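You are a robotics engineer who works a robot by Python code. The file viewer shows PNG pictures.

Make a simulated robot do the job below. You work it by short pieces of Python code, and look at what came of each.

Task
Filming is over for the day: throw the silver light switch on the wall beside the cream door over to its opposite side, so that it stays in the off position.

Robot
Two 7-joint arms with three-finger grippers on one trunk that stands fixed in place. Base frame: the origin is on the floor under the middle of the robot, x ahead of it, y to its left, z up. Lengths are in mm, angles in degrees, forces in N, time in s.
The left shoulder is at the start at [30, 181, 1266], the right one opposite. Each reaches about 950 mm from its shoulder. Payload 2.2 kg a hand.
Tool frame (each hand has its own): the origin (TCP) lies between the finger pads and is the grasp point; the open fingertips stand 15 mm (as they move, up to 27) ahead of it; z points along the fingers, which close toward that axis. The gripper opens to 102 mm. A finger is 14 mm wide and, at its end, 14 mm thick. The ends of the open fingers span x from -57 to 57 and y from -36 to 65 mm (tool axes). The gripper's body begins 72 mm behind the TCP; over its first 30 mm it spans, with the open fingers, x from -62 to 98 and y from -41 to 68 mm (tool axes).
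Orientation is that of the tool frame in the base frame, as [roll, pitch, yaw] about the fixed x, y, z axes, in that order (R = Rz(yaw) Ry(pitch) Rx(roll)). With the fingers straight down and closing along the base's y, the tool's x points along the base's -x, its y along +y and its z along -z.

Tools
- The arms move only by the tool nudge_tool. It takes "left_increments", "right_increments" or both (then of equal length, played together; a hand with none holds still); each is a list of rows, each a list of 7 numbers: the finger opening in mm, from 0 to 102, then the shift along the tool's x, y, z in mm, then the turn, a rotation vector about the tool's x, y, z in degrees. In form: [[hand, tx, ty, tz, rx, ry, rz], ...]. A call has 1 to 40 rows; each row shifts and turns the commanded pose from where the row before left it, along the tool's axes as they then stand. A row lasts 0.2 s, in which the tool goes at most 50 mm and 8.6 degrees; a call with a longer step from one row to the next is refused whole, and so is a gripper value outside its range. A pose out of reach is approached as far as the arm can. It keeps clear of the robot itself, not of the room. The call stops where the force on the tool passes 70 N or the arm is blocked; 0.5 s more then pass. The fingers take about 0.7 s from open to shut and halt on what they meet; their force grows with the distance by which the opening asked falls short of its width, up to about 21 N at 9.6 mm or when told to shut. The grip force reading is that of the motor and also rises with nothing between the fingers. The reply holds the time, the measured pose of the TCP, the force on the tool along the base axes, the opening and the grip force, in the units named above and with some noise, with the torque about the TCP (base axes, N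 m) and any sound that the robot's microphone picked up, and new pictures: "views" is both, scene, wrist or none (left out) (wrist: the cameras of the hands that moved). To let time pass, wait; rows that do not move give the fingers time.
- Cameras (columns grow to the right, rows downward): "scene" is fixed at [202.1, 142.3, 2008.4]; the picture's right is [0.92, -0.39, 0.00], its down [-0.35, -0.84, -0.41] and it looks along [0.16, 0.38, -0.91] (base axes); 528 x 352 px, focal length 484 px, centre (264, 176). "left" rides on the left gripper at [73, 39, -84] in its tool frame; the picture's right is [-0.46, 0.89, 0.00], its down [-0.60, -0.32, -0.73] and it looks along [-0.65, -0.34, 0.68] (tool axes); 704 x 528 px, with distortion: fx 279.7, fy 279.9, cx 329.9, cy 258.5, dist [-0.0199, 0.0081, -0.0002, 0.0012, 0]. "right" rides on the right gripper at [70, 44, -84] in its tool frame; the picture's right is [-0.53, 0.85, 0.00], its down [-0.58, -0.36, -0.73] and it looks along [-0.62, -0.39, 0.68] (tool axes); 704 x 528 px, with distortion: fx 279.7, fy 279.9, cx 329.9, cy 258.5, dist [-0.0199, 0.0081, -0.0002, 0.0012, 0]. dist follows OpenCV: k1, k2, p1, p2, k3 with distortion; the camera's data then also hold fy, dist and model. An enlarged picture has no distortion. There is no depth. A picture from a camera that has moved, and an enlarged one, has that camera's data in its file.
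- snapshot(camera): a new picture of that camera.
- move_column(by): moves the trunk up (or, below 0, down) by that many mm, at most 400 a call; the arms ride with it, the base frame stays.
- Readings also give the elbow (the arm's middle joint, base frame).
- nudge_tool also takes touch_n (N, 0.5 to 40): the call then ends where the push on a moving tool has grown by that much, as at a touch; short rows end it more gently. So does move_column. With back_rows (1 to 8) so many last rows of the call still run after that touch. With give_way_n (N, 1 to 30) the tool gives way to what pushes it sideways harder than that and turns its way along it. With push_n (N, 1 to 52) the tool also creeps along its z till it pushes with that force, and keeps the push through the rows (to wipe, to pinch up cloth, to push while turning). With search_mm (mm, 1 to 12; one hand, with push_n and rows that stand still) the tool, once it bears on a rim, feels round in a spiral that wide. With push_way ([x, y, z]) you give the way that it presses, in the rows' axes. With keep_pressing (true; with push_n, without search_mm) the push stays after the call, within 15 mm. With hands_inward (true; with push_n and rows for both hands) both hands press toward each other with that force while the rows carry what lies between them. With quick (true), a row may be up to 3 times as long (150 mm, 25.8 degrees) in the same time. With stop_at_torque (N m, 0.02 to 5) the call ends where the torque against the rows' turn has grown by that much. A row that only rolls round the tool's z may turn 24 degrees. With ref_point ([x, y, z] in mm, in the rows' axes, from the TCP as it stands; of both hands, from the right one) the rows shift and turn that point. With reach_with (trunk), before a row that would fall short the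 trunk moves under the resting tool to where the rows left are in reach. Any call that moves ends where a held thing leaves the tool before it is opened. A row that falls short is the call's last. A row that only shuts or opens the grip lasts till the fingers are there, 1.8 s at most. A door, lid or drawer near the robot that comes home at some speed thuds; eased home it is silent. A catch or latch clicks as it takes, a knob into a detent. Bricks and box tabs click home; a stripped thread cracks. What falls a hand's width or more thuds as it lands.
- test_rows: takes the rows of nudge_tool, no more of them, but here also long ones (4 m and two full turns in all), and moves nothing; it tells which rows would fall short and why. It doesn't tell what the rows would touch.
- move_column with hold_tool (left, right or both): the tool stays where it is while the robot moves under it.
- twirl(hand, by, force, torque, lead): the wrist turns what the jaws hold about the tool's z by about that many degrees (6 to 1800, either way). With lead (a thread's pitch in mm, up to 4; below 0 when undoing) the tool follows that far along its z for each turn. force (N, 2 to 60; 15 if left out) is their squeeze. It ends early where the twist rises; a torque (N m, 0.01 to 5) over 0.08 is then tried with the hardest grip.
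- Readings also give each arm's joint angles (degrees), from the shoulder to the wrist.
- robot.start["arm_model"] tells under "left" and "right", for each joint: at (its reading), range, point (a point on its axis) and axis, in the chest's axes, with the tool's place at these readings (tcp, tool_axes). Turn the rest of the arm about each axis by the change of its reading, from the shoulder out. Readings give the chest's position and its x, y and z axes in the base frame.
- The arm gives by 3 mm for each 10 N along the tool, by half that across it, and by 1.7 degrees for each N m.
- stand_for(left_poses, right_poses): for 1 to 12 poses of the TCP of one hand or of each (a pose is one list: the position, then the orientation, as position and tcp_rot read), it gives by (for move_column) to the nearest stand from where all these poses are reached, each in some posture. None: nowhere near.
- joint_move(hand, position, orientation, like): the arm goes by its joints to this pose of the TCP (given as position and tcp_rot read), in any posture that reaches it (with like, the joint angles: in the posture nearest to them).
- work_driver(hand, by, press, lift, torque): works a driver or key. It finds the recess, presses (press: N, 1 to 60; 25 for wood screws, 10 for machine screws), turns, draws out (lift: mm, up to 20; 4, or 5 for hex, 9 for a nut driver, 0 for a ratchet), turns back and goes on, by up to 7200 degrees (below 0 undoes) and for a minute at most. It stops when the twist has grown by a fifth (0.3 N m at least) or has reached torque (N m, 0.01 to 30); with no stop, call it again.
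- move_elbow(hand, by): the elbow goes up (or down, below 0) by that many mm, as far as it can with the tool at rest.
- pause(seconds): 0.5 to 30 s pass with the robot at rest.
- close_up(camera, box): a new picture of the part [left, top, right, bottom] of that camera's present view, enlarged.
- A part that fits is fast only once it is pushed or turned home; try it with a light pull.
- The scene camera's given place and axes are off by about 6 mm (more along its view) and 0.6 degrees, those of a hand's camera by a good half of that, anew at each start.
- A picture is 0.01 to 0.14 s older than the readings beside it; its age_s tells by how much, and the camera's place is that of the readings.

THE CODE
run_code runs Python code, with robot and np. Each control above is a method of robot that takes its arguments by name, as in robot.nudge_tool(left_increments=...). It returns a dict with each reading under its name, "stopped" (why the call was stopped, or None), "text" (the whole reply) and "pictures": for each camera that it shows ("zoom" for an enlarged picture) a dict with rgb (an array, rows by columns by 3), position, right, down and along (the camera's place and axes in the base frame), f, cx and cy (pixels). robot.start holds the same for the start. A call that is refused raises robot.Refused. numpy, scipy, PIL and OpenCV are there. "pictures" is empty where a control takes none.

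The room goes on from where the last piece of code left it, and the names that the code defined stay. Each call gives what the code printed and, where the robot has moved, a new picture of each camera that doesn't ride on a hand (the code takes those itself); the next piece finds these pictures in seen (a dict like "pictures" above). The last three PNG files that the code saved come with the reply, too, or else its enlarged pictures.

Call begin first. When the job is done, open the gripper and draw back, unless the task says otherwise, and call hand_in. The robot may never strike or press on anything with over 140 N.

Request:
begin()

```text
The code runs in /workdir/runs/start0.
time_s: 0.0
left_position: [426.0, 515.7, 1301.9]
left_tcp_rot: [-180.0, -0.1, 180.0]
left_contact_force: [0.2, 0.5, 0.3]
left_moment: [0.0, 0.02, -0.01]
left_opening: 100.4
left_gripper_force: 0.1
left_joint angles: [29.3, 8.8, 2.7, 83.9, -18.0, 75.2, -26.1]
left_elbow: [118.4, 351.4, 1589.9]
right_position: [417.9, 46.4, 1353.6]
right_tcp_rot: [-180.0, 0.0, -180.0]
right_contact_force: [0.0, 0.7, 0.3]
right_moment: [0.02, 0.04, -0.06]
right_opening: 99.6
right_gripper_force: 0.0
right_joint angles: [-39.9, 12.0, 18.8, 82.7, -15.5, 79.9, 44.4]
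right_elbow: [160.9, -192.6, 1605.6]
trunk travel left (down, up): [-350.0, 190.0]
chest position: [2.6, 1.0, 1264.8]
chest axes: [[1.0, 0.0, -0.0024], [0.0, 1.0, -0.0016], [0.0024, 0.0016, 1.0]]
at 0 s; pictures: scene
```

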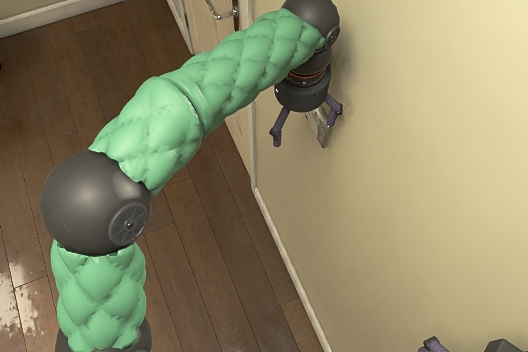

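```python
from PIL import Image
import json
print({k:v for k,v in robot.start.items() if k not in('pictures','text')})
def save(p,name,s=1):
    im=Image.fromarray(np.array(p['rgb']).astype('uint8'))
    if s!=1: im=im.resize((int(im.width*s),int(im.height*s)),Image.LANCZOS)
    im.save(name)
def info(p): return {k:v for k,v in p.items() if k!='rgb'}
l=robot.snapshot(camera='left'); r=robot.snapshot(camera='right')
z=robot.close_up(camera='scene',box=[260,60,380,180])
L0=l['pictures']['left'];R0=r['pictures']['right'];Z0=z['pictures']['zoom']
save(L0,'l.png');save(R0,'r.png');save(Z0,'z.png')
print(info(L0),info(R0),info(Z0))
```

```text
{'stopped': None, 'time_s': 0.0, 'left_position': [426.0, 515.7, 1301.9], 'left_tcp_rot': [-180.0, -0.1, 180.0], 'left_contact_force': [0.2, 0.5, 0.3], 'left_moment': [0.0, 0.02, -0.01], 'left_opening': 100.4, 'left_gripper_force': 0.1, 'left_joint angles': [29.3, 8.8, 2.7, 83.9, -18.0, 75.2, -26.1], 'left_elbow': [118.4, 351.4, 1589.9], 'right_position': [417.9, 46.4, 1353.6], 'right_tcp_rot': [-180.0, 0.0, -180.0], 'right_contact_force': [0.0, 0.7, 0.3], 'right_moment': [0.02, 0.04, -0.06], 'right_opening': 99.6, 'right_gripper_force': 0.0, 'right_joint angles': [-39.9, 12.0, 18.8, 82.7, -15.5, 79.9, 44.4], 'right_elbow': [160.9, -192.6, 1605.6], 'trunk travel left (down, up)': [-350.0, 190.0], 'chest position': [2.6, 1.0, 1264.8], 'chest axes': [[1.0, 0.0, -0.0024], [0.0, 1.0, -0.0016], [0.0024, 0.0016, 1.0]], 'arm_model': {'left': {'at': [29.26, 8.76, 2.67, 83.93, -18.02, 75.16, -26.08], 'range': [[-129.0, 129.0], [-84.0, 118.0], [-26.0, 95.0], [2.0, 147.0], [-164.0, 164.0], [-115.0, 115.0], [-172.0, 172.0]], 'point': [[27.4, 122.0, -155.7], [27.0, 179.2, 1.7], [51.5, 255.5, 170.9], [116.0, 349.7, 324.0], [215.1, 411.3, 331.1], [419.4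, 511.3, 271.9], [419.7, 511.5, 201.9]], 'axis': [[-0.0022, 0.3414, 0.9399], [-0.4881, 0.82, -0.299], [-0.4881, 0.82, -0.299], [-0.4881, 0.82, -0.299], [-0.8692, -0.4256, 0.2519], [-0.4397, 0.8982, 0.0004], [-0.0037, -0.0022, 1.0]], 'slides': [False, False, False, False, False, False, False], 'tcp': [420.3, 511.9, 43.4], 'tool_axes': [[-1.0, 0.0, -0.0037], [0.0, 1.0, 0.0022], [0.0037, 0.0022, -1.0]]}, 'right': {'at': [-39.89, 11.99, 18.84, 82.68, -15.52, 79.93, 44.43], 'range': [[-129.0, 129.0], [-84.0, 118.0], [-26.0, 95.0], [2.0, 147.0], [-164.0, 164.0], [-115.0, 115.0], [-172.0, 172.0]], 'point': [[27.4, -125.6, -156.1], [27.0, -183.3, 1.1], [56.4, -222.9, 181.7], [154.7, -194.2, 342.9], [244.1, -120.8, 360.2], [409.6, 41.3, 320.1], [409.8, 41.4, 250.1]], 'axis': [[0.0022, 0.3444, -0.9388], [-0.6419, 0.7204, 0.2628], [-0.6419, 0.7204, 0.2628], [-0.6419, 0.7204, 0.2628], [0.704, 0.6895, -0.1705], [-0.6998, 0.7143, -0.001], [0.0038, 0.0024, -1.0]], 'slides': [False, False, False, False, False, False, False], 'tcp': [410.4, 41.8, 91.6], 'tool_axes': [[-1.0, 0.0003, -0.0038], [0.0003, 1.0, 0.0024], [0.0038, 0.0024, -1.0]]}}}
{'position': array([ 353.4,  553.4, 1387.9]), 'right': array([ 4.649e-01,  8.854e-01, -1.000e-04]), 'down': array([ 0.6045, -0.3174,  0.7307]), 'along': array([ 0.6468, -0.3397, -0.6828]), 'f': 279.7, 'cx': 329.9, 'cy': 258.5, 'fy': 279.9, 'dist': array([-0.0199,  0.0081, -0.0002,  0.0012,  0.    ]), 'model': 'radial', 'age_s': 0.014} {'position': array([ 346. ,   89.3, 1436.9]), 'right': array([ 5.345e-01,  8.452e-01, -4.000e-04]), 'down': array([ 0.5769, -0.3645,  0.731 ]), 'along': array([ 0.6177, -0.3909, -0.6823]), 'f': 279.7, 'cx': 329.9, 'cy': 258.5, 'fy': 279.9, 'dist': array([-0.0199,  0.0081, -0.0002,  0.0012,  0.    ]), 'model': 'radial', 'age_s':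 0.02} {'position': array([ 202.1,  142.3, 2008.4]), 'right': array([ 0.9214, -0.3887,  0.    ]), 'down': array([-0.3546, -0.8405, -0.4097]), 'along': array([ 0.1593,  0.3775, -0.9122]), 'f': 1418.4, 'cx': 99.7, 'cy': 340.3, 'age_s': 0.041}
at 0 s; pictures: l.png, r.png, z.png
```

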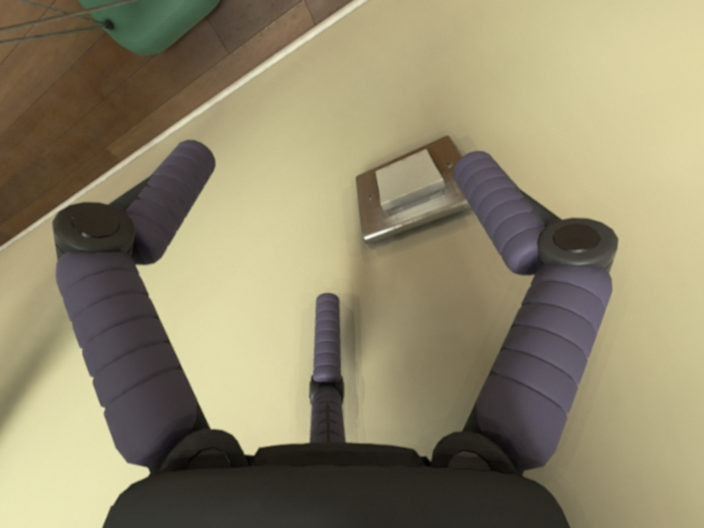

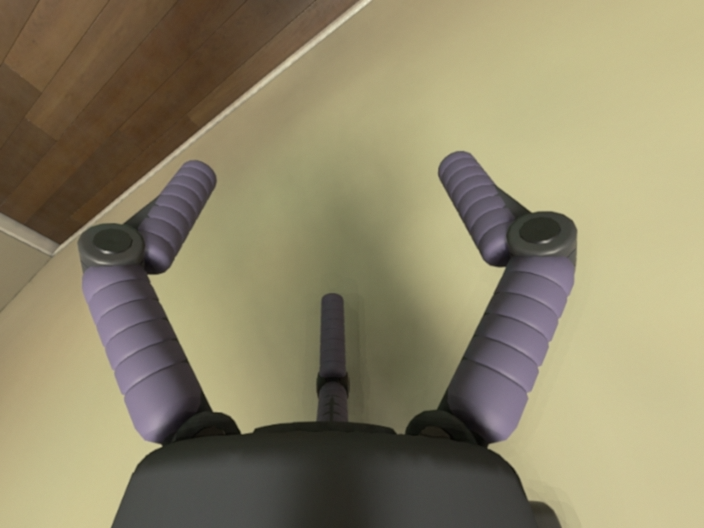

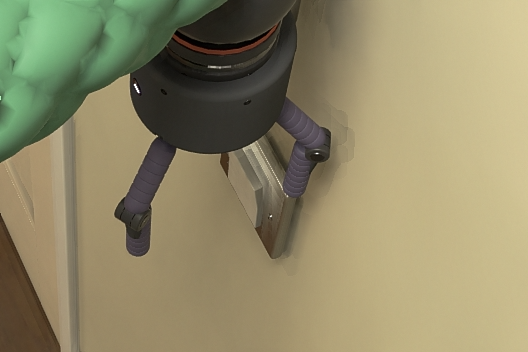

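```python
import cv2
def ray(p,u,v):
    if 'dist' in p and p.get('dist') is not None:
        K=np.array([[p['f'],0,p['cx']],[0,p.get('fy',p['f']),p['cy']],[0,0,1.]])
        x,y=cv2.undistortPoints(np.array([[[u,v]]],float),K,np.array(p['dist'],float))[0,0]
    else: x,y=(u-p['cx'])/p['f'],(v-p['cy'])/p['f']
    d=np.array(p['along'])+x*np.array(p['right'])+y*np.array(p['down'])
    return np.array(p['position'],float),d/np.linalg.norm(d)
def tri(*rs):
    A=np.zeros((3,3));b=np.zeros(3)
    for o,d in rs:
        M=np.eye(3)-np.outer(d,d);A+=M;b+=M@o
    X=np.linalg.solve(A,b)
    return X,[round(float(np.linalg.norm((np.eye(3)-np.outer(d,d))@(X-o))),1) for o,d in rs]
def onplane(r,n,c):
    o,d=r;n=np.array(n,float);return o+d*(c-n@o)/(n@d)
S0=robot.start['pictures']['scene']
for uv in [(255,192),(328,351)]: print(onplane(ray(S0,*uv),[0,0,1],0))
for uv in [(0,247),(363,0)]: print(onplane(ray(L0,*uv),[0,0,1],0))
for uv in [(57,247),(363,0)]: print(onplane(ray(R0,*uv),[0,0,1],0))
print(tri(ray(L0,410,180),ray(Z0,243,185)))
z=robot.close_up(camera='left',box=[330,110,510,270]); Z1=z['pictures']['zoom'];save(Z1,'z.png')
print(info(Z1))
```

```text
[485.04335384 916.64062297   0.        ]
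[491.71489876 183.79150325   0.        ]
[  478.80938519 -2148.7180536      0.        ]
[493.48305932 615.91460498   0.        ]
[  475.46450011 -2358.39762011     0.        ]
[496.21687419 141.38570094   0.        ]
(array([ 480.99403088,  551.14355368, 1193.1733585 ]), [5.9, 5.9])
{'position': array([ 353.4,  553.4, 1387.9]), 'right': array([ 4.649e-01,  8.854e-01, -1.000e-04]), 'down': array([ 0.6045, -0.3174,  0.7307]), 'along': array([ 0.6468, -0.3397, -0.6828]), 'f': 911.0, 'cx': 56.6, 'cy': 486.9, 'age_s': 0.014}
at 0 s; pictures: z.png
```

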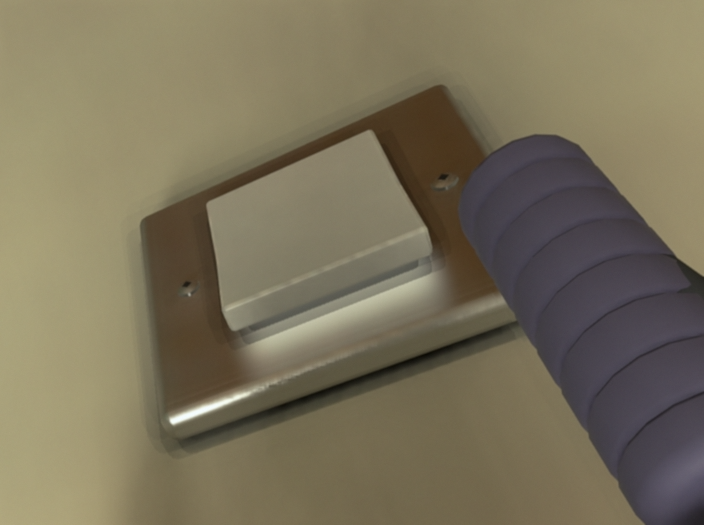

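```python
from scipy.spatial.transform import Rotation as Rot
def Rm(rpy): return Rot.from_euler('xyz',rpy,degrees=True).as_matrix()
state={'p':np.array(robot.start['left_position']),'R':Rm(robot.start['left_tcp_rot'])}
def upd(r):
    state['p']=np.array(r['left_position']);state['R']=Rm(r['left_tcp_rot']);return r
def rows_to(p,R,grip,step=25,ang=6,p0=None,R0_=None):
    p0=state['p'] if p0 is None else p0; Ra=state['R'] if R0_ is None else R0_
    p=np.array(p,float)
    rv=Rot.from_matrix(Ra.T@R).as_rotvec()
    n=int(max(1,np.ceil(np.linalg.norm(p-p0)/step),np.ceil(np.degrees(np.linalg.norm(rv))/ang)))
    rows=[];Rc=Ra.copy()
    for i in range(n):
        t=Rc.T@((p-p0)/n)
        rows.append([float(grip),*map(float,t),*map(float,np.degrees(rv/n))])
        Rc=Rc@Rot.from_rotvec(rv/n).as_matrix()
    return rows
def show(r):
    print({k:v for k,v in r.items() if k.startswith('left') or k in('stopped','time_s') or 'sound' in k})
r=upd(robot.nudge_tool(left_increments=rows_to([350,530,1260],state['R'],100),views='wrist'))
print(r['text'])
L1=r['pictures']['left'];save(L1,'l.png')
```

```text
time_s: 1.4
left_position: [349.5, 528.1, 1260.6]
left_tcp_rot: [-179.9, -0.1, 180.0]
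left_contact_force: [-0.6, 0.5, -0.3]
left_moment: [0.01, 0.0, 0.0]
left_opening: 100.4
left_gripper_force: 0.1
left_joint angles: [38.0, -0.4, 6.5, 96.5, -17.2, 65.7, -32.5]
left_elbow: [74.4, 340.0, 1603.5]
right_position: [417.8, 46.3, 1353.1]
right_tcp_rot: [-179.9, 0.0, -180.0]
right_contact_force: [0.0, 0.4, 1.0]
right_moment: [-0.02, 0.0, -0.02]
right_opening: 99.6
right_gripper_force: 0.1
right_joint angles: [-39.8, 12.1, 18.8, 82.6, -15.5, 80.0, 44.4]
right_elbow: [156.3, -192.4, 1607.3]
left joints allow a turn about the tool's z of: [140.0, -200.0]
trunk travel left (down, up): [-350.0, 190.0]
chest position: [2.2, 1.0, 1264.8]
chest axes: [[1.0, -0.0001, -0.0021], [0.0001, 1.0, -0.0016], [0.0021, 0.0016, 1.0]]
at 1 s; pictures: scene, l.png
```

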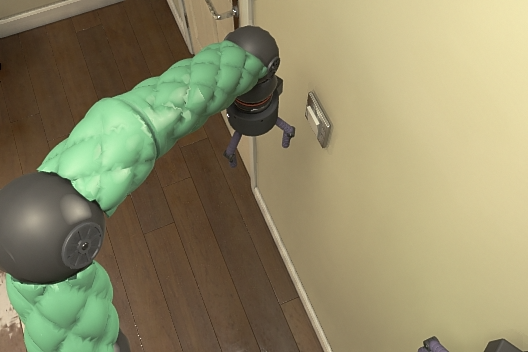

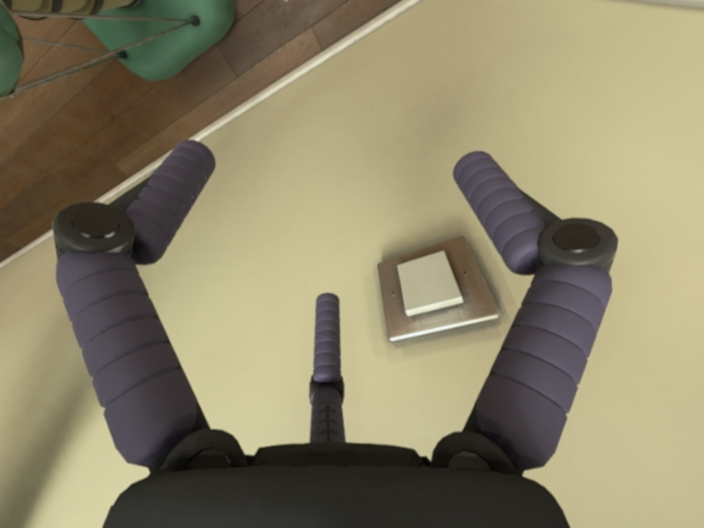

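```python
z=robot.close_up(camera='left',box=[350,225,520,353]); Z2=z['pictures']['zoom'];save(Z2,'z.png')
z=robot.close_up(camera='scene',box=[270,85,366,155]); Z3=z['pictures']['zoom'];save(Z3,'z3.png',2)
print(info(Z2),info(Z3))
```

```text
{'position': array([ 276.6,  566.4, 1344.6]), 'right': array([ 0.4656,  0.885 , -0.0011]), 'down': array([ 0.6044, -0.317 ,  0.7309]), 'along': array([ 0.6465, -0.341 , -0.6825]), 'f': 1139.3, 'cx': -78.6, 'cy': 137.0, 'age_s': 0.036} {'position': array([ 202.1,  142.3, 2008.4]), 'right': array([ 0.9214, -0.3887,  0.    ]), 'down': array([-0.3546, -0.8405, -0.4097]), 'along': array([ 0.1593,  0.3775, -0.9122]), 'f': 2431.6, 'cx': -7.5, 'cy': 457.6, 'age_s': 0.03}
at 1 s; pictures: z.png, z3.png
```

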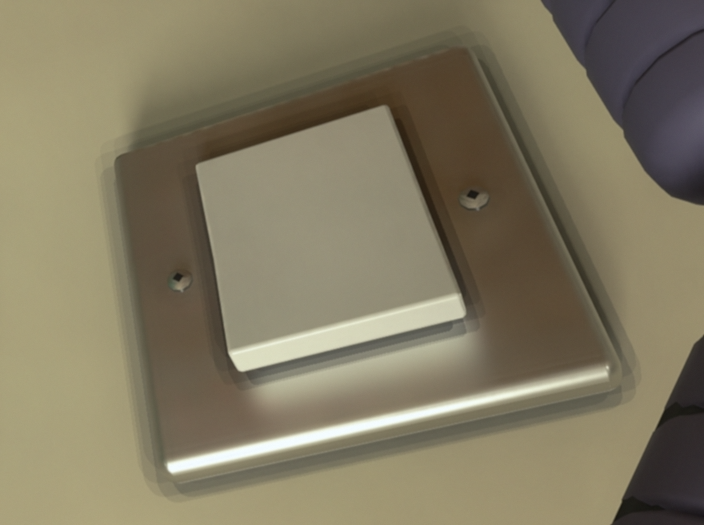

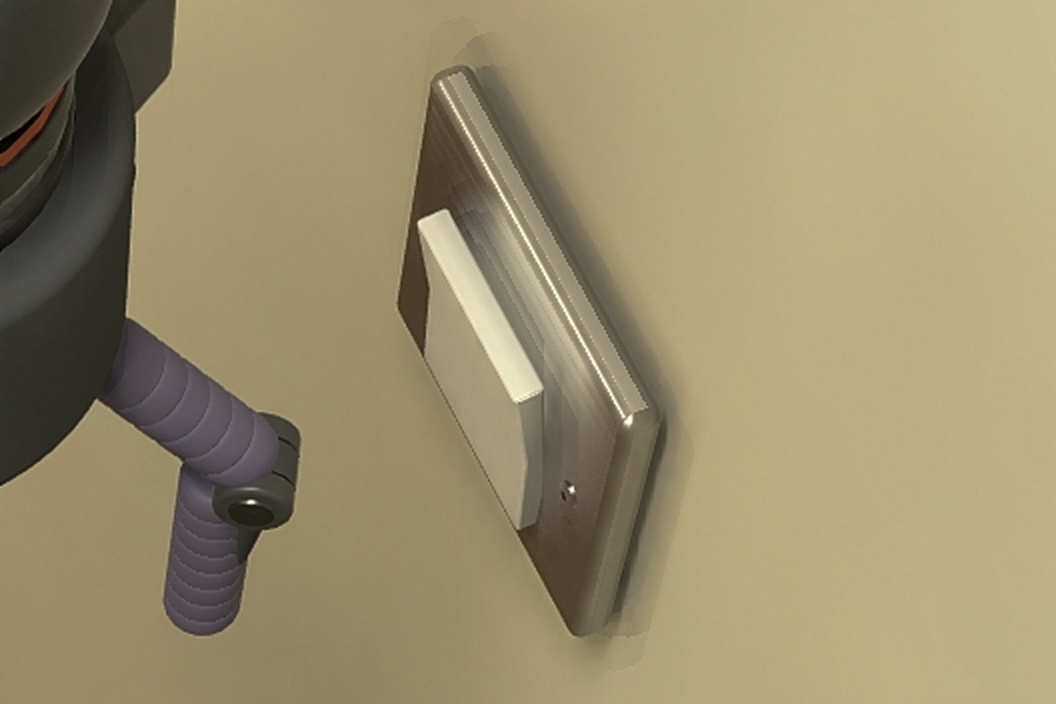

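```python
pts={'bot_lowy':((207,204),(196,165),(518,528)),'bot_hiy':((371,130),(386,105),None),'top_lowy':((224,310),(230,350),(518,402)),'top_hiy':((428,229),(459,293),(419,222)),'screw_low':((187,290),(179,280),(568,491)),'screw_hi':((444,182),(474,199),None)}
for k,(a,b,c) in pts.items():
    print(k,tri(ray(Z1,*a),ray(Z2,*b)), tri(ray(Z1,*a),ray(Z2,*b),ray(Z3,c[0]/2,c[1]/2)) if c else '')
```

```text
bot_lowy (array([ 483.72408005,  530.21399267, 1166.61254904]), [0.1, 0.1]) (array([ 481.25619826,  529.42924114, 1167.06509018]), [2.2, 1.6, 3.7])
bot_hiy (array([ 483.29546337,  573.80492579, 1167.17605471]), [0.1, 0.1]) 
top_lowy (array([ 478.48631938,  529.86489497, 1220.1042932 ]), [0.1, 0.1]) (array([ 474.93477153,  529.18605771, 1221.19098017]), [2.5, 1.5, 3.8])
top_hiy (array([ 478.22167825,  573.85414254, 1220.83761004]), [0.4, 0.4]) (array([ 474.00654632,  572.19276632, 1222.44094563]), [3.0, 1.4, 4.3])
screw_low (array([ 488.11100193,  520.12463277, 1193.55231348]), [0.1, 0.1]) (array([ 484.07655148,  519.84388911, 1195.46802088]), [2.3, 1.4, 3.5])
screw_hi (array([ 486.74930057,  582.99400604, 1195.29292259]), [0.1, 0.1])
at 1 s; pictures: none, as the robot has not moved
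```

```python
a=np.radians(20)
zt=np.array([np.cos(a),0,-np.sin(a)]); up=np.array([np.sin(a),0,np.cos(a)])
xt=-up; yt=np.cross(zt,xt)
Rb=np.column_stack([xt,yt,zt])
Rp=Rb@Rot.from_euler('z',-30,degrees=True).as_matrix()
print(Rp@np.array([-50,-29,0]), Rp@np.array([73,39,-84]))
rows=rows_to([390,552,1230],Rp,0)
print(len(rows))
t=robot.test_rows(left_increments=rows+rows_to([470,552,1205],Rp,0,p0=np.array([390,552,1230.]),R0_=Rp))
print(t['text'])
```

```text
[19.76919871 -0.11473671 54.31542707] [-107.22603663   -2.72500925  -49.0015448 ]
13
every row is in reach
at 1 s; pictures: scene
```

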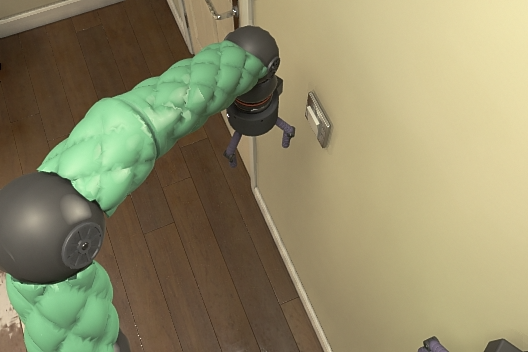

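```python
r=upd(robot.nudge_tool(left_increments=[[0,0,0,0,0,0,0]]*2))
r=upd(robot.nudge_tool(left_increments=rows_to([390,552,1230],Rp,0)+[[0]*7],views='wrist'))
print(r['text'])
L2=r['pictures']['left'];save(L2,'l.png');print(info(L2))
```

```text
time_s: 6.9
left_position: [392.4, 554.1, 1232.2]
left_tcp_rot: [-126.0, 54.4, -120.6]
left_contact_force: [-0.4, -1.0, -0.4]
left_moment: [0.02, 0.01, -0.04]
left_opening: 0.0
left_gripper_force: 21.3
left_joint angles: [66.3, -10.0, 28.9, 108.3, 92.6, 54.6, -114.1]
left_elbow: [56.1, 357.8, 1573.5]
right_position: [417.7, 46.3, 1353.6]
right_tcp_rot: [-179.9, 0.0, -180.0]
right_contact_force: [0.6, 0.6, -0.2]
right_moment: [-0.04, 0.04, 0.0]
right_opening: 99.6
right_gripper_force: 0.1
right_joint angles: [-39.8, 12.1, 18.8, 82.6, -15.5, 80.0, 44.3]
right_elbow: [156.3, -192.4, 1607.3]
left joints allow a turn about the tool's z of: [60.0, -290.0]
trunk travel left (down, up): [-350.0, 190.0]
chest position: [2.4, 1.7, 1264.4]
chest axes: [[1.0, 0.0, -0.0019], [0.0, 1.0, -0.0018], [0.0019, 0.0018, 1.0]]
{'position': array([ 286.2,  549.4, 1182.1]), 'right': array([-0.0135,  0.9991, -0.0395]), 'down': array([-0.4536,  0.0291,  0.8907]), 'along': array([0.8911, 0.0298, 0.4528]), 'f': 279.7, 'cx': 329.9, 'cy': 258.5, 'fy': 279.9, 'dist': array([-0.0199,  0.0081, -0.0002,  0.0012,  0.    ]), 'model': 'radial', 'age_s': 0.014}
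at 7 s; pictures: scene, l.png
```

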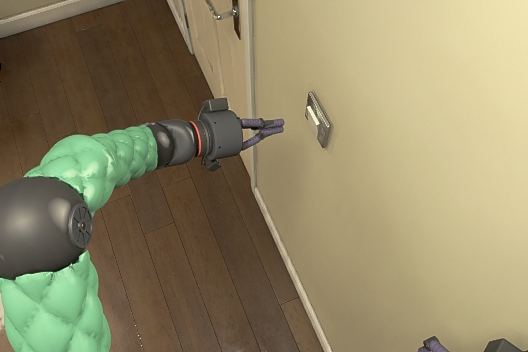

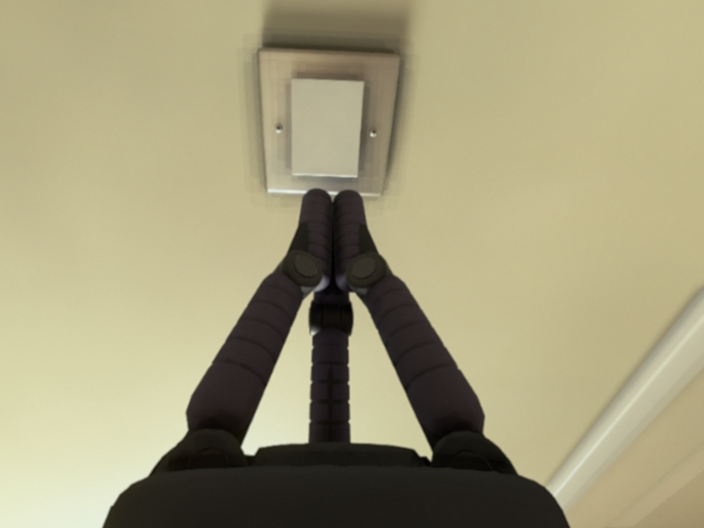

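```python
z=robot.close_up(camera='left',box=[210,35,450,215]); Z4=z['pictures']['zoom'];save(Z4,'z.png')
z=robot.close_up(camera='scene',box=[240,85,345,155]); Z5=z['pictures']['zoom'];save(Z5,'z3.png',2)
print(info(Z4),info(Z5))
```

```text
{'position': array([ 286.2,  549.4, 1182.1]), 'right': array([-0.0135,  0.9991, -0.0395]), 'down': array([-0.4536,  0.0291,  0.8907]), 'along': array([0.8911, 0.0298, 0.4528]), 'f': 804.6, 'cx': 352.9, 'cy': 649.7, 'age_s': 0.014} {'position': array([ 202.1,  142.3, 2008.4]), 'right': array([ 0.9214, -0.3887,  0.    ]), 'down': array([-0.3546, -0.8405, -0.4097]), 'along': array([ 0.1593,  0.3775, -0.9122]), 'f': 2431.6, 'cx': 120.7, 'cy': 457.6, 'age_s': 0.042}
at 7 s; pictures: z.png, z3.png
```

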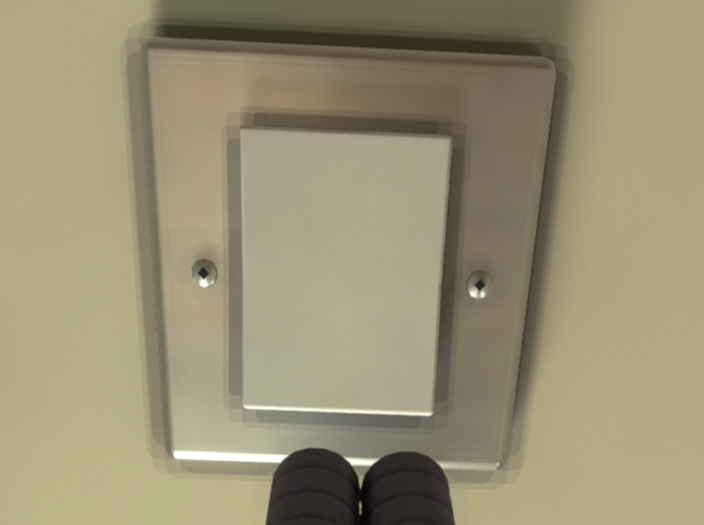

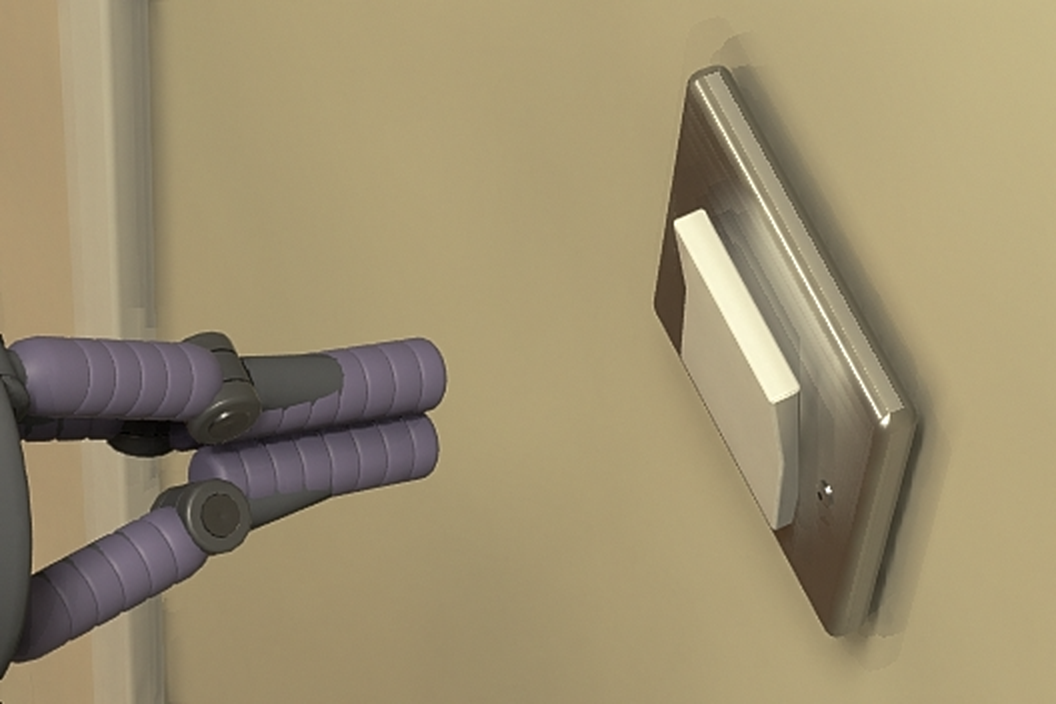

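```python
p4={'bot_lowy':(241,128),'bot_hiy':(451,137),'top_lowy':(244,406),'top_hiy':(433,413),'screw_low':(204,273),'screw_hi':(479,285)}
for k,(a_,b,c) in pts.items():
    print(k,tri(ray(Z1,*a_),ray(Z2,*b),ray(Z4,*p4[k])))
# fingertips
X,e=tri(ray(Z4,314,462),ray(Z5,428/2,447/2)); print(X,e,state['R'].T@(X-state['p']))
def proj(p,X):
    d=np.array(X)-p['position'];zz=d@p['along'];return p['cx']+p['f']*(d@p['right'])/zz,p['cy']+p['f']*(d@p['down'])/zz
for t in [15,20,25]:
    for ang in [210,330,90]:
        q=np.array([8.1*np.cos(np.radians(ang)),8.1*np.sin(np.radians(ang)),t]);X=state['p']+state['R']@q
        print(t,ang,np.round(X,1),np.round(proj(Z4,X)),np.round(2*np.array(proj(Z5,X))))
print(np.round(2*np.array(proj(Z5,[478.4,530,1220.3]))))
```

```text
bot_lowy (array([ 487.10098129,  528.98744924, 1162.29082144]), [1.1, 1.1, 1.3])
bot_hiy (array([ 487.35950107,  573.47088594, 1162.14806518]), [1.4, 1.2, 1.4])
top_lowy (array([ 480.76205436,  528.90477279, 1217.87201667]), [0.8, 0.8, 1.1])
top_hiy (array([ 481.1735348 ,  573.54685766, 1218.07006477]), [1.3, 0.7, 1.2])
screw_low (array([ 491.04123992,  519.01330344, 1190.36850825]), [0.7, 1.0, 0.9])
screw_hi (array([ 491.19223355,  583.01660616, 1190.64788538]), [1.3, 1.2, 1.3])
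[ 410.62077452  546.36549807 1212.95827673] [0.1, 0.1] [14.12162606 -0.74887438 23.70826698]
15 210 [ 409.3  554.1 1234.7] [359. 596.] [409. 357.]
15 330 [ 405.1  547.1 1223.3] [317. 538.] [402. 427.]
15 90 [ 405.1  561.1 1223.3] [407. 541.] [372. 366.]
20 210 [ 414.   554.1 1233. ] [359. 576.] [432. 354.]
20 330 [ 409.8  547.1 1221.6] [318. 518.] [425. 423.]
20 90 [ 409.8  561.1 1221.5] [406. 521.] [394. 363.]
25 210 [ 418.7  554.1 1231.3] [358. 557.] [455. 350.]
25 330 [ 414.5  547.1 1219.8] [319. 499.] [447. 419.]
25 90 [ 414.5  561.1 1219.8] [405. 502.] [417. 359.]
[797. 375.]
at 7 s; pictures: none, as the robot has not moved
```

```python
r=upd(robot.nudge_tool(left_increments=rows_to([440,551,1208],Rp,0,step=8)+[[0]*7]*2,touch_n=5,views='wrist'))
print(r['text'])
L3=r['pictures']['left'];save(L3,'l.png')
z=robot.close_up(camera='scene',box=[260,85,365,155]); Z6=z['pictures']['zoom'];save(Z6,'z3.png',2)
```

```text
time_s: 9.6
left_position: [440.7, 548.6, 1207.4]
left_tcp_rot: [-126.0, 54.2, -120.8]
left_contact_force: [-0.5, 0.2, -1.1]
left_mean force: [0.07, 0.18, 0.29]
left_moment: [-0.01, -0.01, 0.0]
left_opening: 0.0
left_gripper_force: 20.9
left_joint angles: [60.2, -5.4, 31.2, 104.0, 98.8, 50.1, -117.9]
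left_elbow: [75.1, 377.5, 1555.4]
right_position: [417.7, 46.3, 1353.6]
right_tcp_rot: [-179.9, 0.0, -180.0]
right_contact_force: [0.2, -0.7, 0.0]
right_mean force: [0.31, -0.05, -0.07]
right_moment: [0.01, 0.0, 0.0]
right_opening: 99.6
right_gripper_force: 0.1
right_joint angles: [-39.8, 12.1, 18.8, 82.6, -15.5, 80.0, 44.4]
right_elbow: [156.3, -192.4, 1607.3]
left joints allow a turn about the tool's z of: [60.0, -290.0]
trunk travel left (down, up): [-350.0, 190.0]
chest position: [2.6, 1.6, 1264.4]
chest axes: [[1.0, 0.0, -0.0021], [0.0, 1.0, -0.0018], [0.0021, 0.0018, 1.0]]
at 10 s; pictures: scene, l.png, z3.png
```

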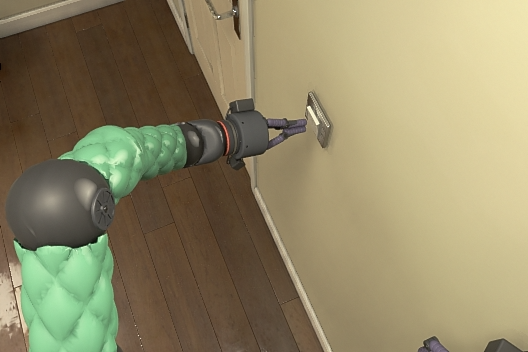

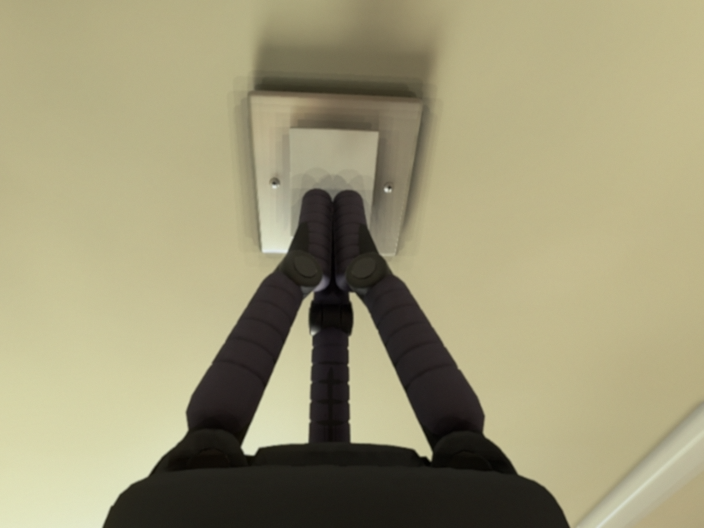

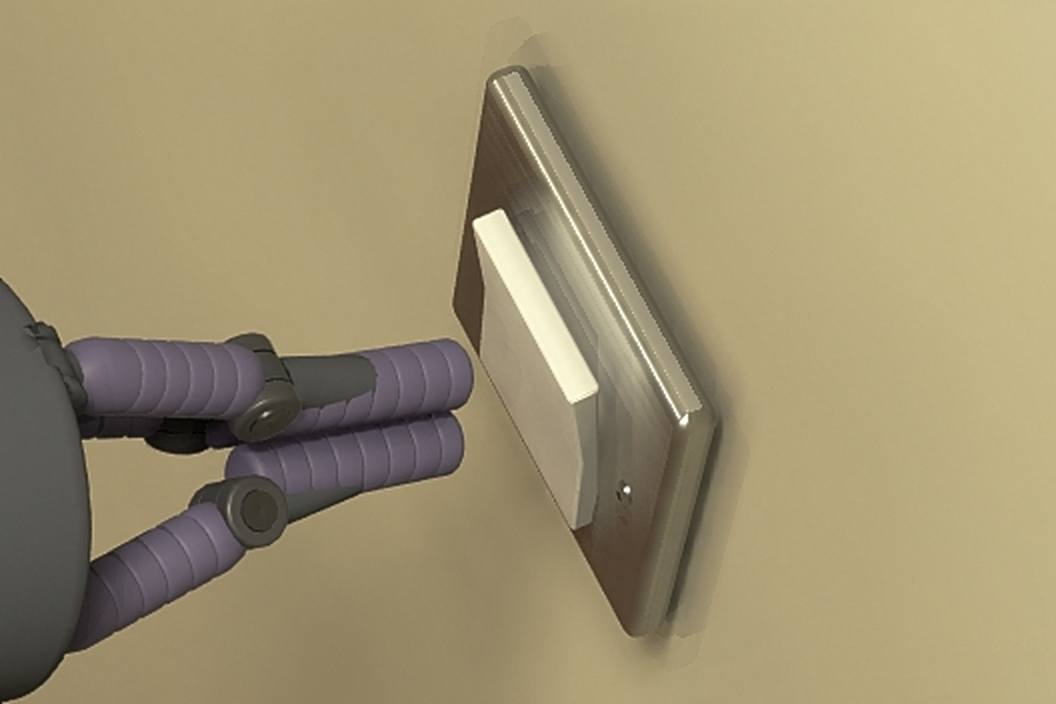

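```python
def shift(d,n,grip=0):
    t=state['R'].T@np.array(d,float)/n
    return [[grip,*map(float,t),0,0,0]]*n
r=upd(robot.nudge_tool(left_increments=shift([3,2.5,2],2)+[[0]*7]*2))
show(r)
r=upd(robot.nudge_tool(left_increments=shift([18,0,0],24),touch_n=2,views='wrist'))
print(r['text'])
save(r['pictures']['left'],'l.png')
z=robot.close_up(camera='scene',box=[260,85,365,155]); Z6=z['pictures']['zoom'];save(Z6,'z3.png',2)
```

```text
{'stopped': None, 'time_s': 10.5, 'left_position': [443.9, 553.2, 1210.1], 'left_tcp_rot': [-126.0, 54.2, -120.8], 'left_contact_force': [-0.3, -0.2, 1.1], 'left_mean force': [0.25, -0.21, 0.36], 'left_moment': [0.04, -0.03, -0.02], 'left_opening': 0.0, 'left_gripper_force': 20.9, 'left_joint angles': [59.9, -5.0, 30.9, 103.3, 98.5, 49.8, -117.2], 'left_elbow': [80.5, 379.1, 1554.2], "left joints allow a turn about the tool's z of": [60.0, -290.0]}
time_s: 14.9
left_position: [455.9, 552.9, 1209.0]
left_tcp_rot: [-126.2, 54.2, -120.6]
left_contact_force: [-0.8, -0.5, -0.6]
left_moment: [0.02, -0.01, 0.04]
left_opening: 0.0
left_gripper_force: 20.6
left_joint angles: [58.5, -4.1, 30.8, 102.1, 99.3, 48.5, -116.9]
left_elbow: [85.9, 377.8, 1551.2]
right_position: [417.7, 46.2, 1353.6]
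right_tcp_rot: [-179.9, 0.0, -180.0]
right_contact_force: [-0.1, -0.4, 0.6]
right_moment: [0.01, 0.02, -0.01]
right_opening: 99.6
right_gripper_force: 0.1
right_joint angles: [-39.8, 12.1, 18.8, 82.6, -15.5, 80.0, 44.4]
right_elbow: [156.3, -192.4, 1607.3]
left joints allow a turn about the tool's z of: [60.0, -290.0]
trunk travel left (down, up): [-350.0, 190.0]
chest position: [2.4, 1.6, 1264.4]
chest axes: [[1.0, 0.0, -0.0019], [0.0, 1.0, -0.0017], [0.0019, 0.0017, 1.0]]
heard: click
stopped in row 19 (left hand): the force on the tool changed by as much as was asked; the commanded pose now lies on the row's line, as far along as the tool got
at 15 s; pictures: scene, l.png, z3.png
```

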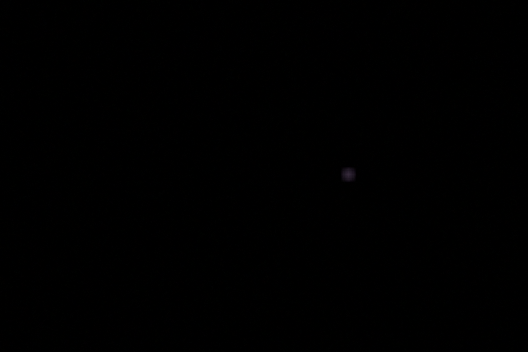

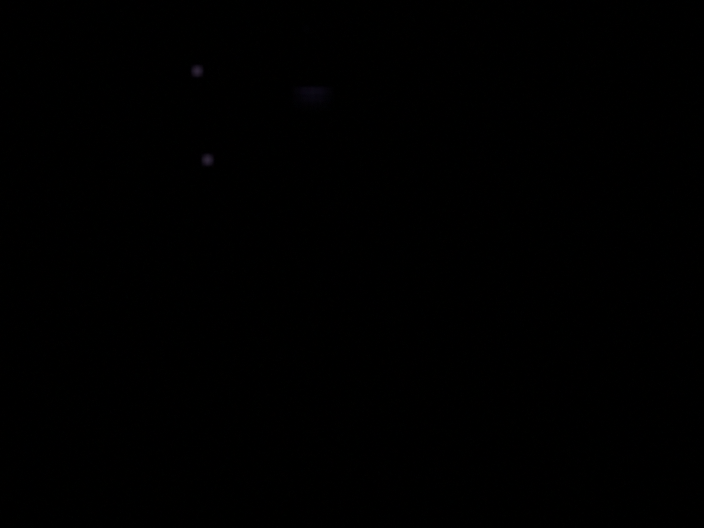

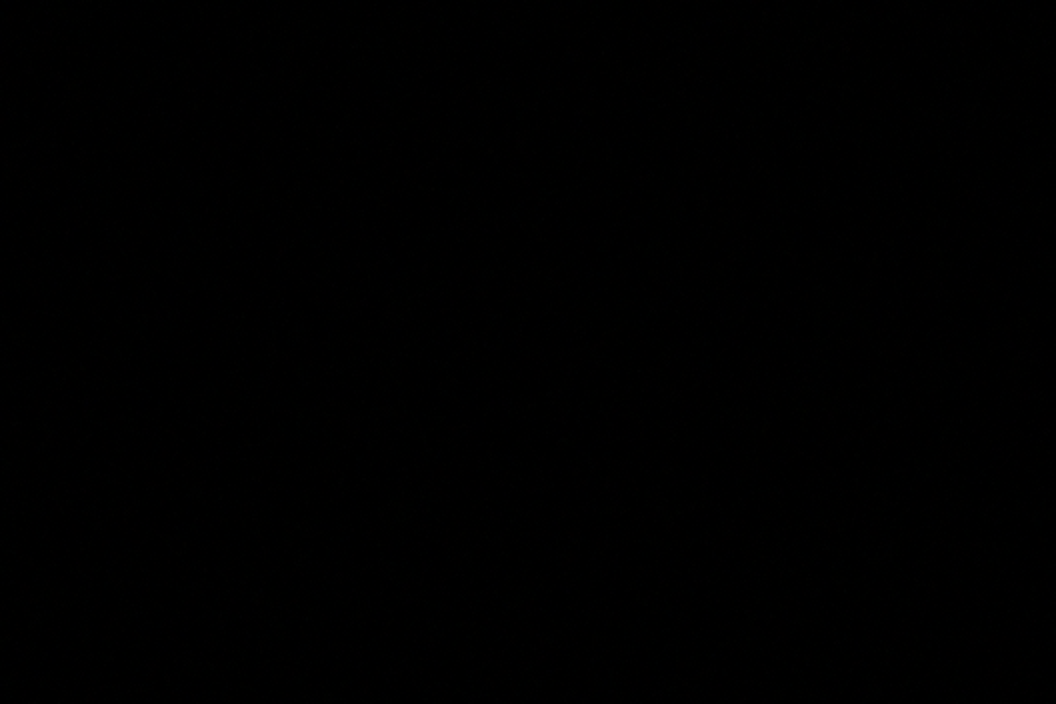

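```python
r=upd(robot.nudge_tool(left_increments=shift([-12,0,0],4)+shift([-55,0,10],5)))
print(r['text'])
r=upd(robot.pause(seconds=3)); print(r['text'])
p=robot.snapshot(camera='left')['pictures']['left'];save(p,'l.png');print(p['rgb'].mean(),p['rgb'].max())
z=robot.close_up(camera='scene',box=[260,85,365,155]); Z7=z['pictures']['zoom'];save(Z7,'z3.png',2);print(Z7['rgb'].mean())
```

```text
time_s: 17.3
left_position: [388.6, 553.1, 1216.7]
left_tcp_rot: [-126.1, 54.3, -120.7]
left_contact_force: [0.3, 0.0, -0.4]
left_moment: [0.0, 0.02, 0.02]
left_opening: 0.0
left_gripper_force: 20.5
left_joint angles: [67.1, -9.7, 31.1, 107.6, 93.3, 55.3, -116.1]
left_elbow: [60.2, 362.9, 1566.4]
right_position: [417.8, 46.2, 1353.5]
right_tcp_rot: [-179.9, 0.0, -180.0]
right_contact_force: [-0.6, 0.2, 0.2]
right_moment: [0.0, -0.03, -0.01]
right_opening: 99.6
right_gripper_force: 0.1
right_joint angles: [-39.8, 12.1, 18.8, 82.6, -15.5, 80.0, 44.3]
right_elbow: [156.3, -192.4, 1607.3]
left joints allow a turn about the tool's z of: [60.0, -290.0]
trunk travel left (down, up): [-350.0, 190.0]
chest position: [2.4, 1.5, 1264.4]
chest axes: [[1.0, 0.0, -0.0019], [0.0, 1.0, -0.0017], [0.0019, 0.0017, 1.0]]
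time_s: 20.3
left_position: [388.7, 552.6, 1217.1]
left_tcp_rot: [-126.0, 54.3, -120.6]
left_contact_force: [0.3, 0.1, -0.2]
left_mean force: [-0.03, 0.07, -0.04]
left_moment: [-0.04, -0.01, -0.02]
left_opening: 0.0
left_gripper_force: 20.8
left_joint angles: [67.1, -9.8, 31.1, 107.6, 93.3, 55.3, -116.1]
left_elbow: [57.7, 361.6, 1564.5]
right_position: [417.6, 46.2, 1353.6]
right_tcp_rot: [-179.9, 0.0, -180.0]
right_contact_force: [0.5, 0.2, 0.7]
right_mean force: [0.13, 0.14, -0.1]
right_moment: [0.0, 0.02, 0.01]
right_opening: 99.6
right_gripper_force: 0.0
right_joint angles: [-39.8, 12.1, 18.8, 82.6, -15.5, 80.0, 44.4]
right_elbow: [156.3, -192.4, 1607.3]
trunk travel left (down, up): [-350.0, 190.0]
chest position: [2.4, 1.5, 1264.4]
chest axes: [[1.0, 0.0, -0.0019], [0.0, 1.0, -0.0016], [0.0019, 0.0016, 1.0]]
0.2881119432966024 4
0.2852100550964187
at 20 s; pictures: scene, l.png, z3.png
```

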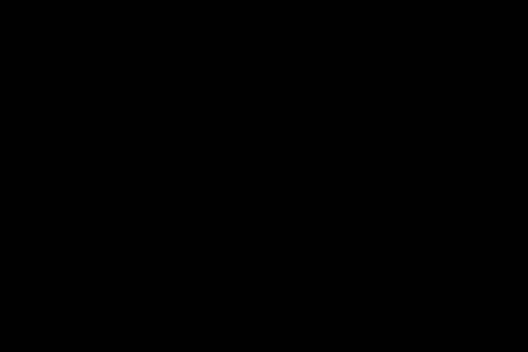

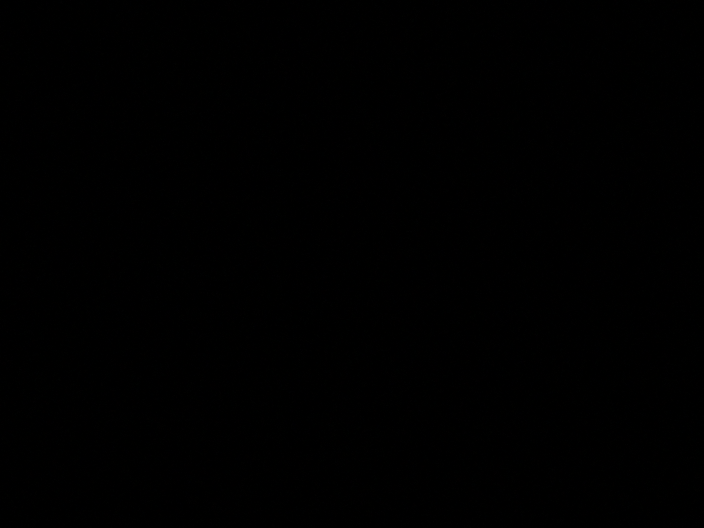

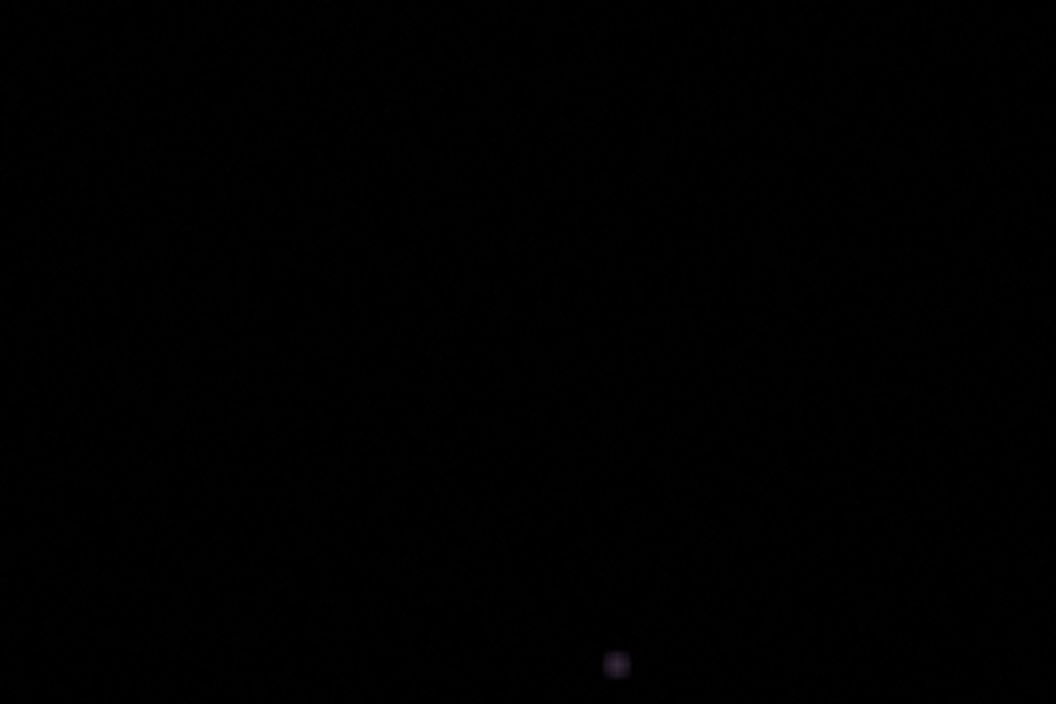

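```python
r=upd(robot.nudge_tool(left_increments=shift([55,0,-9],8)+shift([6,0,0],3)+[[0]*7]*2,touch_n=3)); show(r)
if r['stopped'] is None:
    for i in range(14):
        r=upd(robot.nudge_tool(left_increments=shift([1,0,0],1)+[[0]*7]*4))
        f=r.get('left_mean force'); print(r['left_position'],f,[l for l in r['text'].split('\n') if 'heard' in l])
        if f[0]<-4: break
r=upd(robot.nudge_tool(left_increments=shift([-12,0,0],4)+shift([-55,0,10],5))); print(r['text'])
```

```text
{'stopped': None, 'time_s': 24.0, 'left_position': [448.8, 553.7, 1209.2], 'left_tcp_rot': [-126.0, 54.3, -120.6], 'left_contact_force': [0.5, 0.1, -0.1], 'left_mean force': [0.02, 0.16, -0.12], 'left_moment': [0.02, 0.0, -0.03], 'left_opening': 0.0, 'left_gripper_force': 20.5, 'left_joint angles': [59.2, -5.1, 31.9, 102.0, 98.6, 49.2, -116.6], 'left_elbow': [81.3, 377.1, 1550.9], "left joints allow a turn about the tool's z of": [60.0, -290.0]}
[450.2, 553.7, 1208.8] [0.27, 0.29, -0.02] []
[451.3, 553.0, 1209.3] [-0.28, 0.26, -0.07] []
[452.3, 553.9, 1208.5] [-0.18, 0.2, 0.17] []
[453.4, 552.9, 1209.5] [-0.02, -0.09, -0.18] []
[454.5, 554.3, 1209.1] [0.2, -0.06, 0.04] []
[454.9, 554.0, 1209.9] [0.05, 0.07, -0.14] []
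[454.9, 553.6, 1209.9] [-0.96, 0.7, 0.2] []
[454.9, 553.6, 1210.0] [-3.66, 0.65, -0.03] []
[454.9, 553.5, 1209.9] [-6.27, 0.52, 0.1] []
time_s: 36.2
left_position: [391.3, 552.4, 1219.8]
left_tcp_rot: [-126.0, 54.2, -120.6]
left_contact_force: [-0.3, 0.8, -0.8]
left_moment: [0.0, 0.02, 0.0]
left_opening: 0.0
left_gripper_force: 21.2
left_joint angles: [66.6, -10.4, 32.1, 106.8, 93.3, 54.9, -115.6]
left_elbow: [57.8, 357.5, 1566.4]
right_position: [417.3, 46.3, 1353.4]
right_tcp_rot: [-179.9, 0.0, -180.0]
right_contact_force: [1.0, -0.4, -0.2]
right_moment: [0.02, 0.01, 0.04]
right_opening: 99.6
right_gripper_force: 0.0
right_joint angles: [-39.8, 12.1, 18.8, 82.6, -15.5, 80.0, 44.3]
right_elbow: [160.8, -192.0, 1611.2]
left joints allow a turn about the tool's z of: [60.0, -290.0]
trunk travel left (down, up): [-350.0, 190.0]
chest position: [1.8, 1.7, 1264.7]
chest axes: [[1.0, 0.0, -0.0018], [0.0, 1.0, -0.0016], [0.0018, 0.0016, 1.0]]
at 36 s; pictures: scene
```

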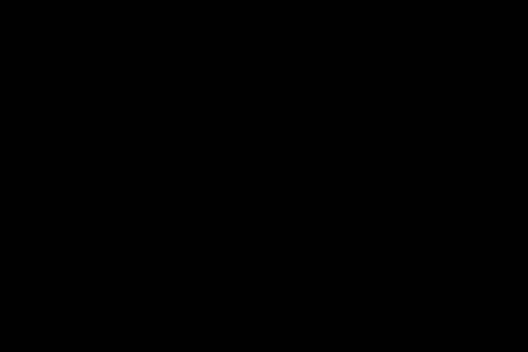

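```python
r=upd(robot.nudge_tool(left_increments=shift([-40,0,15],4),touch_n=8)); show(r)
r=upd(robot.nudge_tool(left_increments=[[100,0,0,0,0,0,0]]*3))
r=upd(robot.pause(seconds=5)); print(r['text'])
for c in ['scene','left','right']:
    p=robot.snapshot(camera=c)['pictures'][c]; print(c,p['rgb'].mean())
print('at start',S0['rgb'].mean())
```

```text
{'stopped': None, 'time_s': 38.4, 'left_position': [350.5, 552.1, 1233.6], 'left_tcp_rot': [-126.1, 54.3, -120.7], 'left_contact_force': [-0.1, -0.8, 0.4], 'left_moment': [-0.02, 0.0, -0.02], 'left_opening': 0.0, 'left_gripper_force': 20.9, 'left_joint angles': [72.6, -13.8, 31.1, 109.6, 88.5, 59.5, -113.5], 'left_elbow': [41.7, 343.7, 1582.4], "left joints allow a turn about the tool's z of": [60.0, -290.0]}
time_s: 45.3
left_position: [350.3, 552.3, 1233.9]
left_tcp_rot: [-125.9, 54.3, -120.4]
left_contact_force: [0.3, 0.3, -0.2]
left_mean force: [0.07, -0.08, -0.07]
left_moment: [0.05, 0.01, 0.01]
left_opening: 97.5
left_gripper_force: 0.0
left_joint angles: [72.6, -13.8, 31.2, 109.5, 88.6, 59.7, -113.5]
left_elbow: [44.9, 341.1, 1577.0]
right_position: [417.3, 46.3, 1353.4]
right_tcp_rot: [-179.9, 0.0, -180.0]
right_contact_force: [0.7, -0.4, 1.0]
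right_mean force: [0.08, -0.17, -0.07]
right_moment: [0.02, -0.01, 0.01]
right_opening: 99.6
right_gripper_force: 0.0
right_joint angles: [-39.8, 12.1, 18.8, 82.5, -15.5, 80.0, 44.3]
right_elbow: [160.8, -192.0, 1611.2]
trunk travel left (down, up): [-350.0, 190.0]
chest position: [1.8, 1.7, 1264.7]
chest axes: [[1.0, 0.0, -0.0018], [0.0, 1.0, -0.0016], [0.0018, 0.0016, 1.0]]
scene 0.2616954344582185
left 0.271993729912764
right 0.2830587479912764
at start 125.23645187672176
at 45 s; pictures: scene
```

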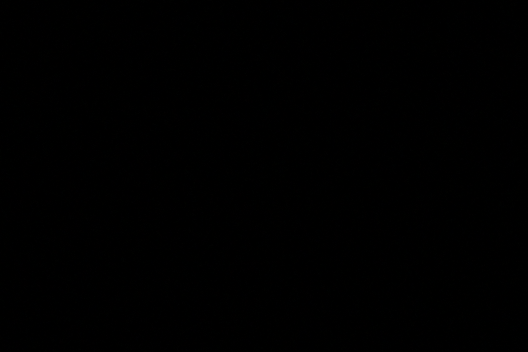

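Request:
hand_in()

```text
Handed in.
```

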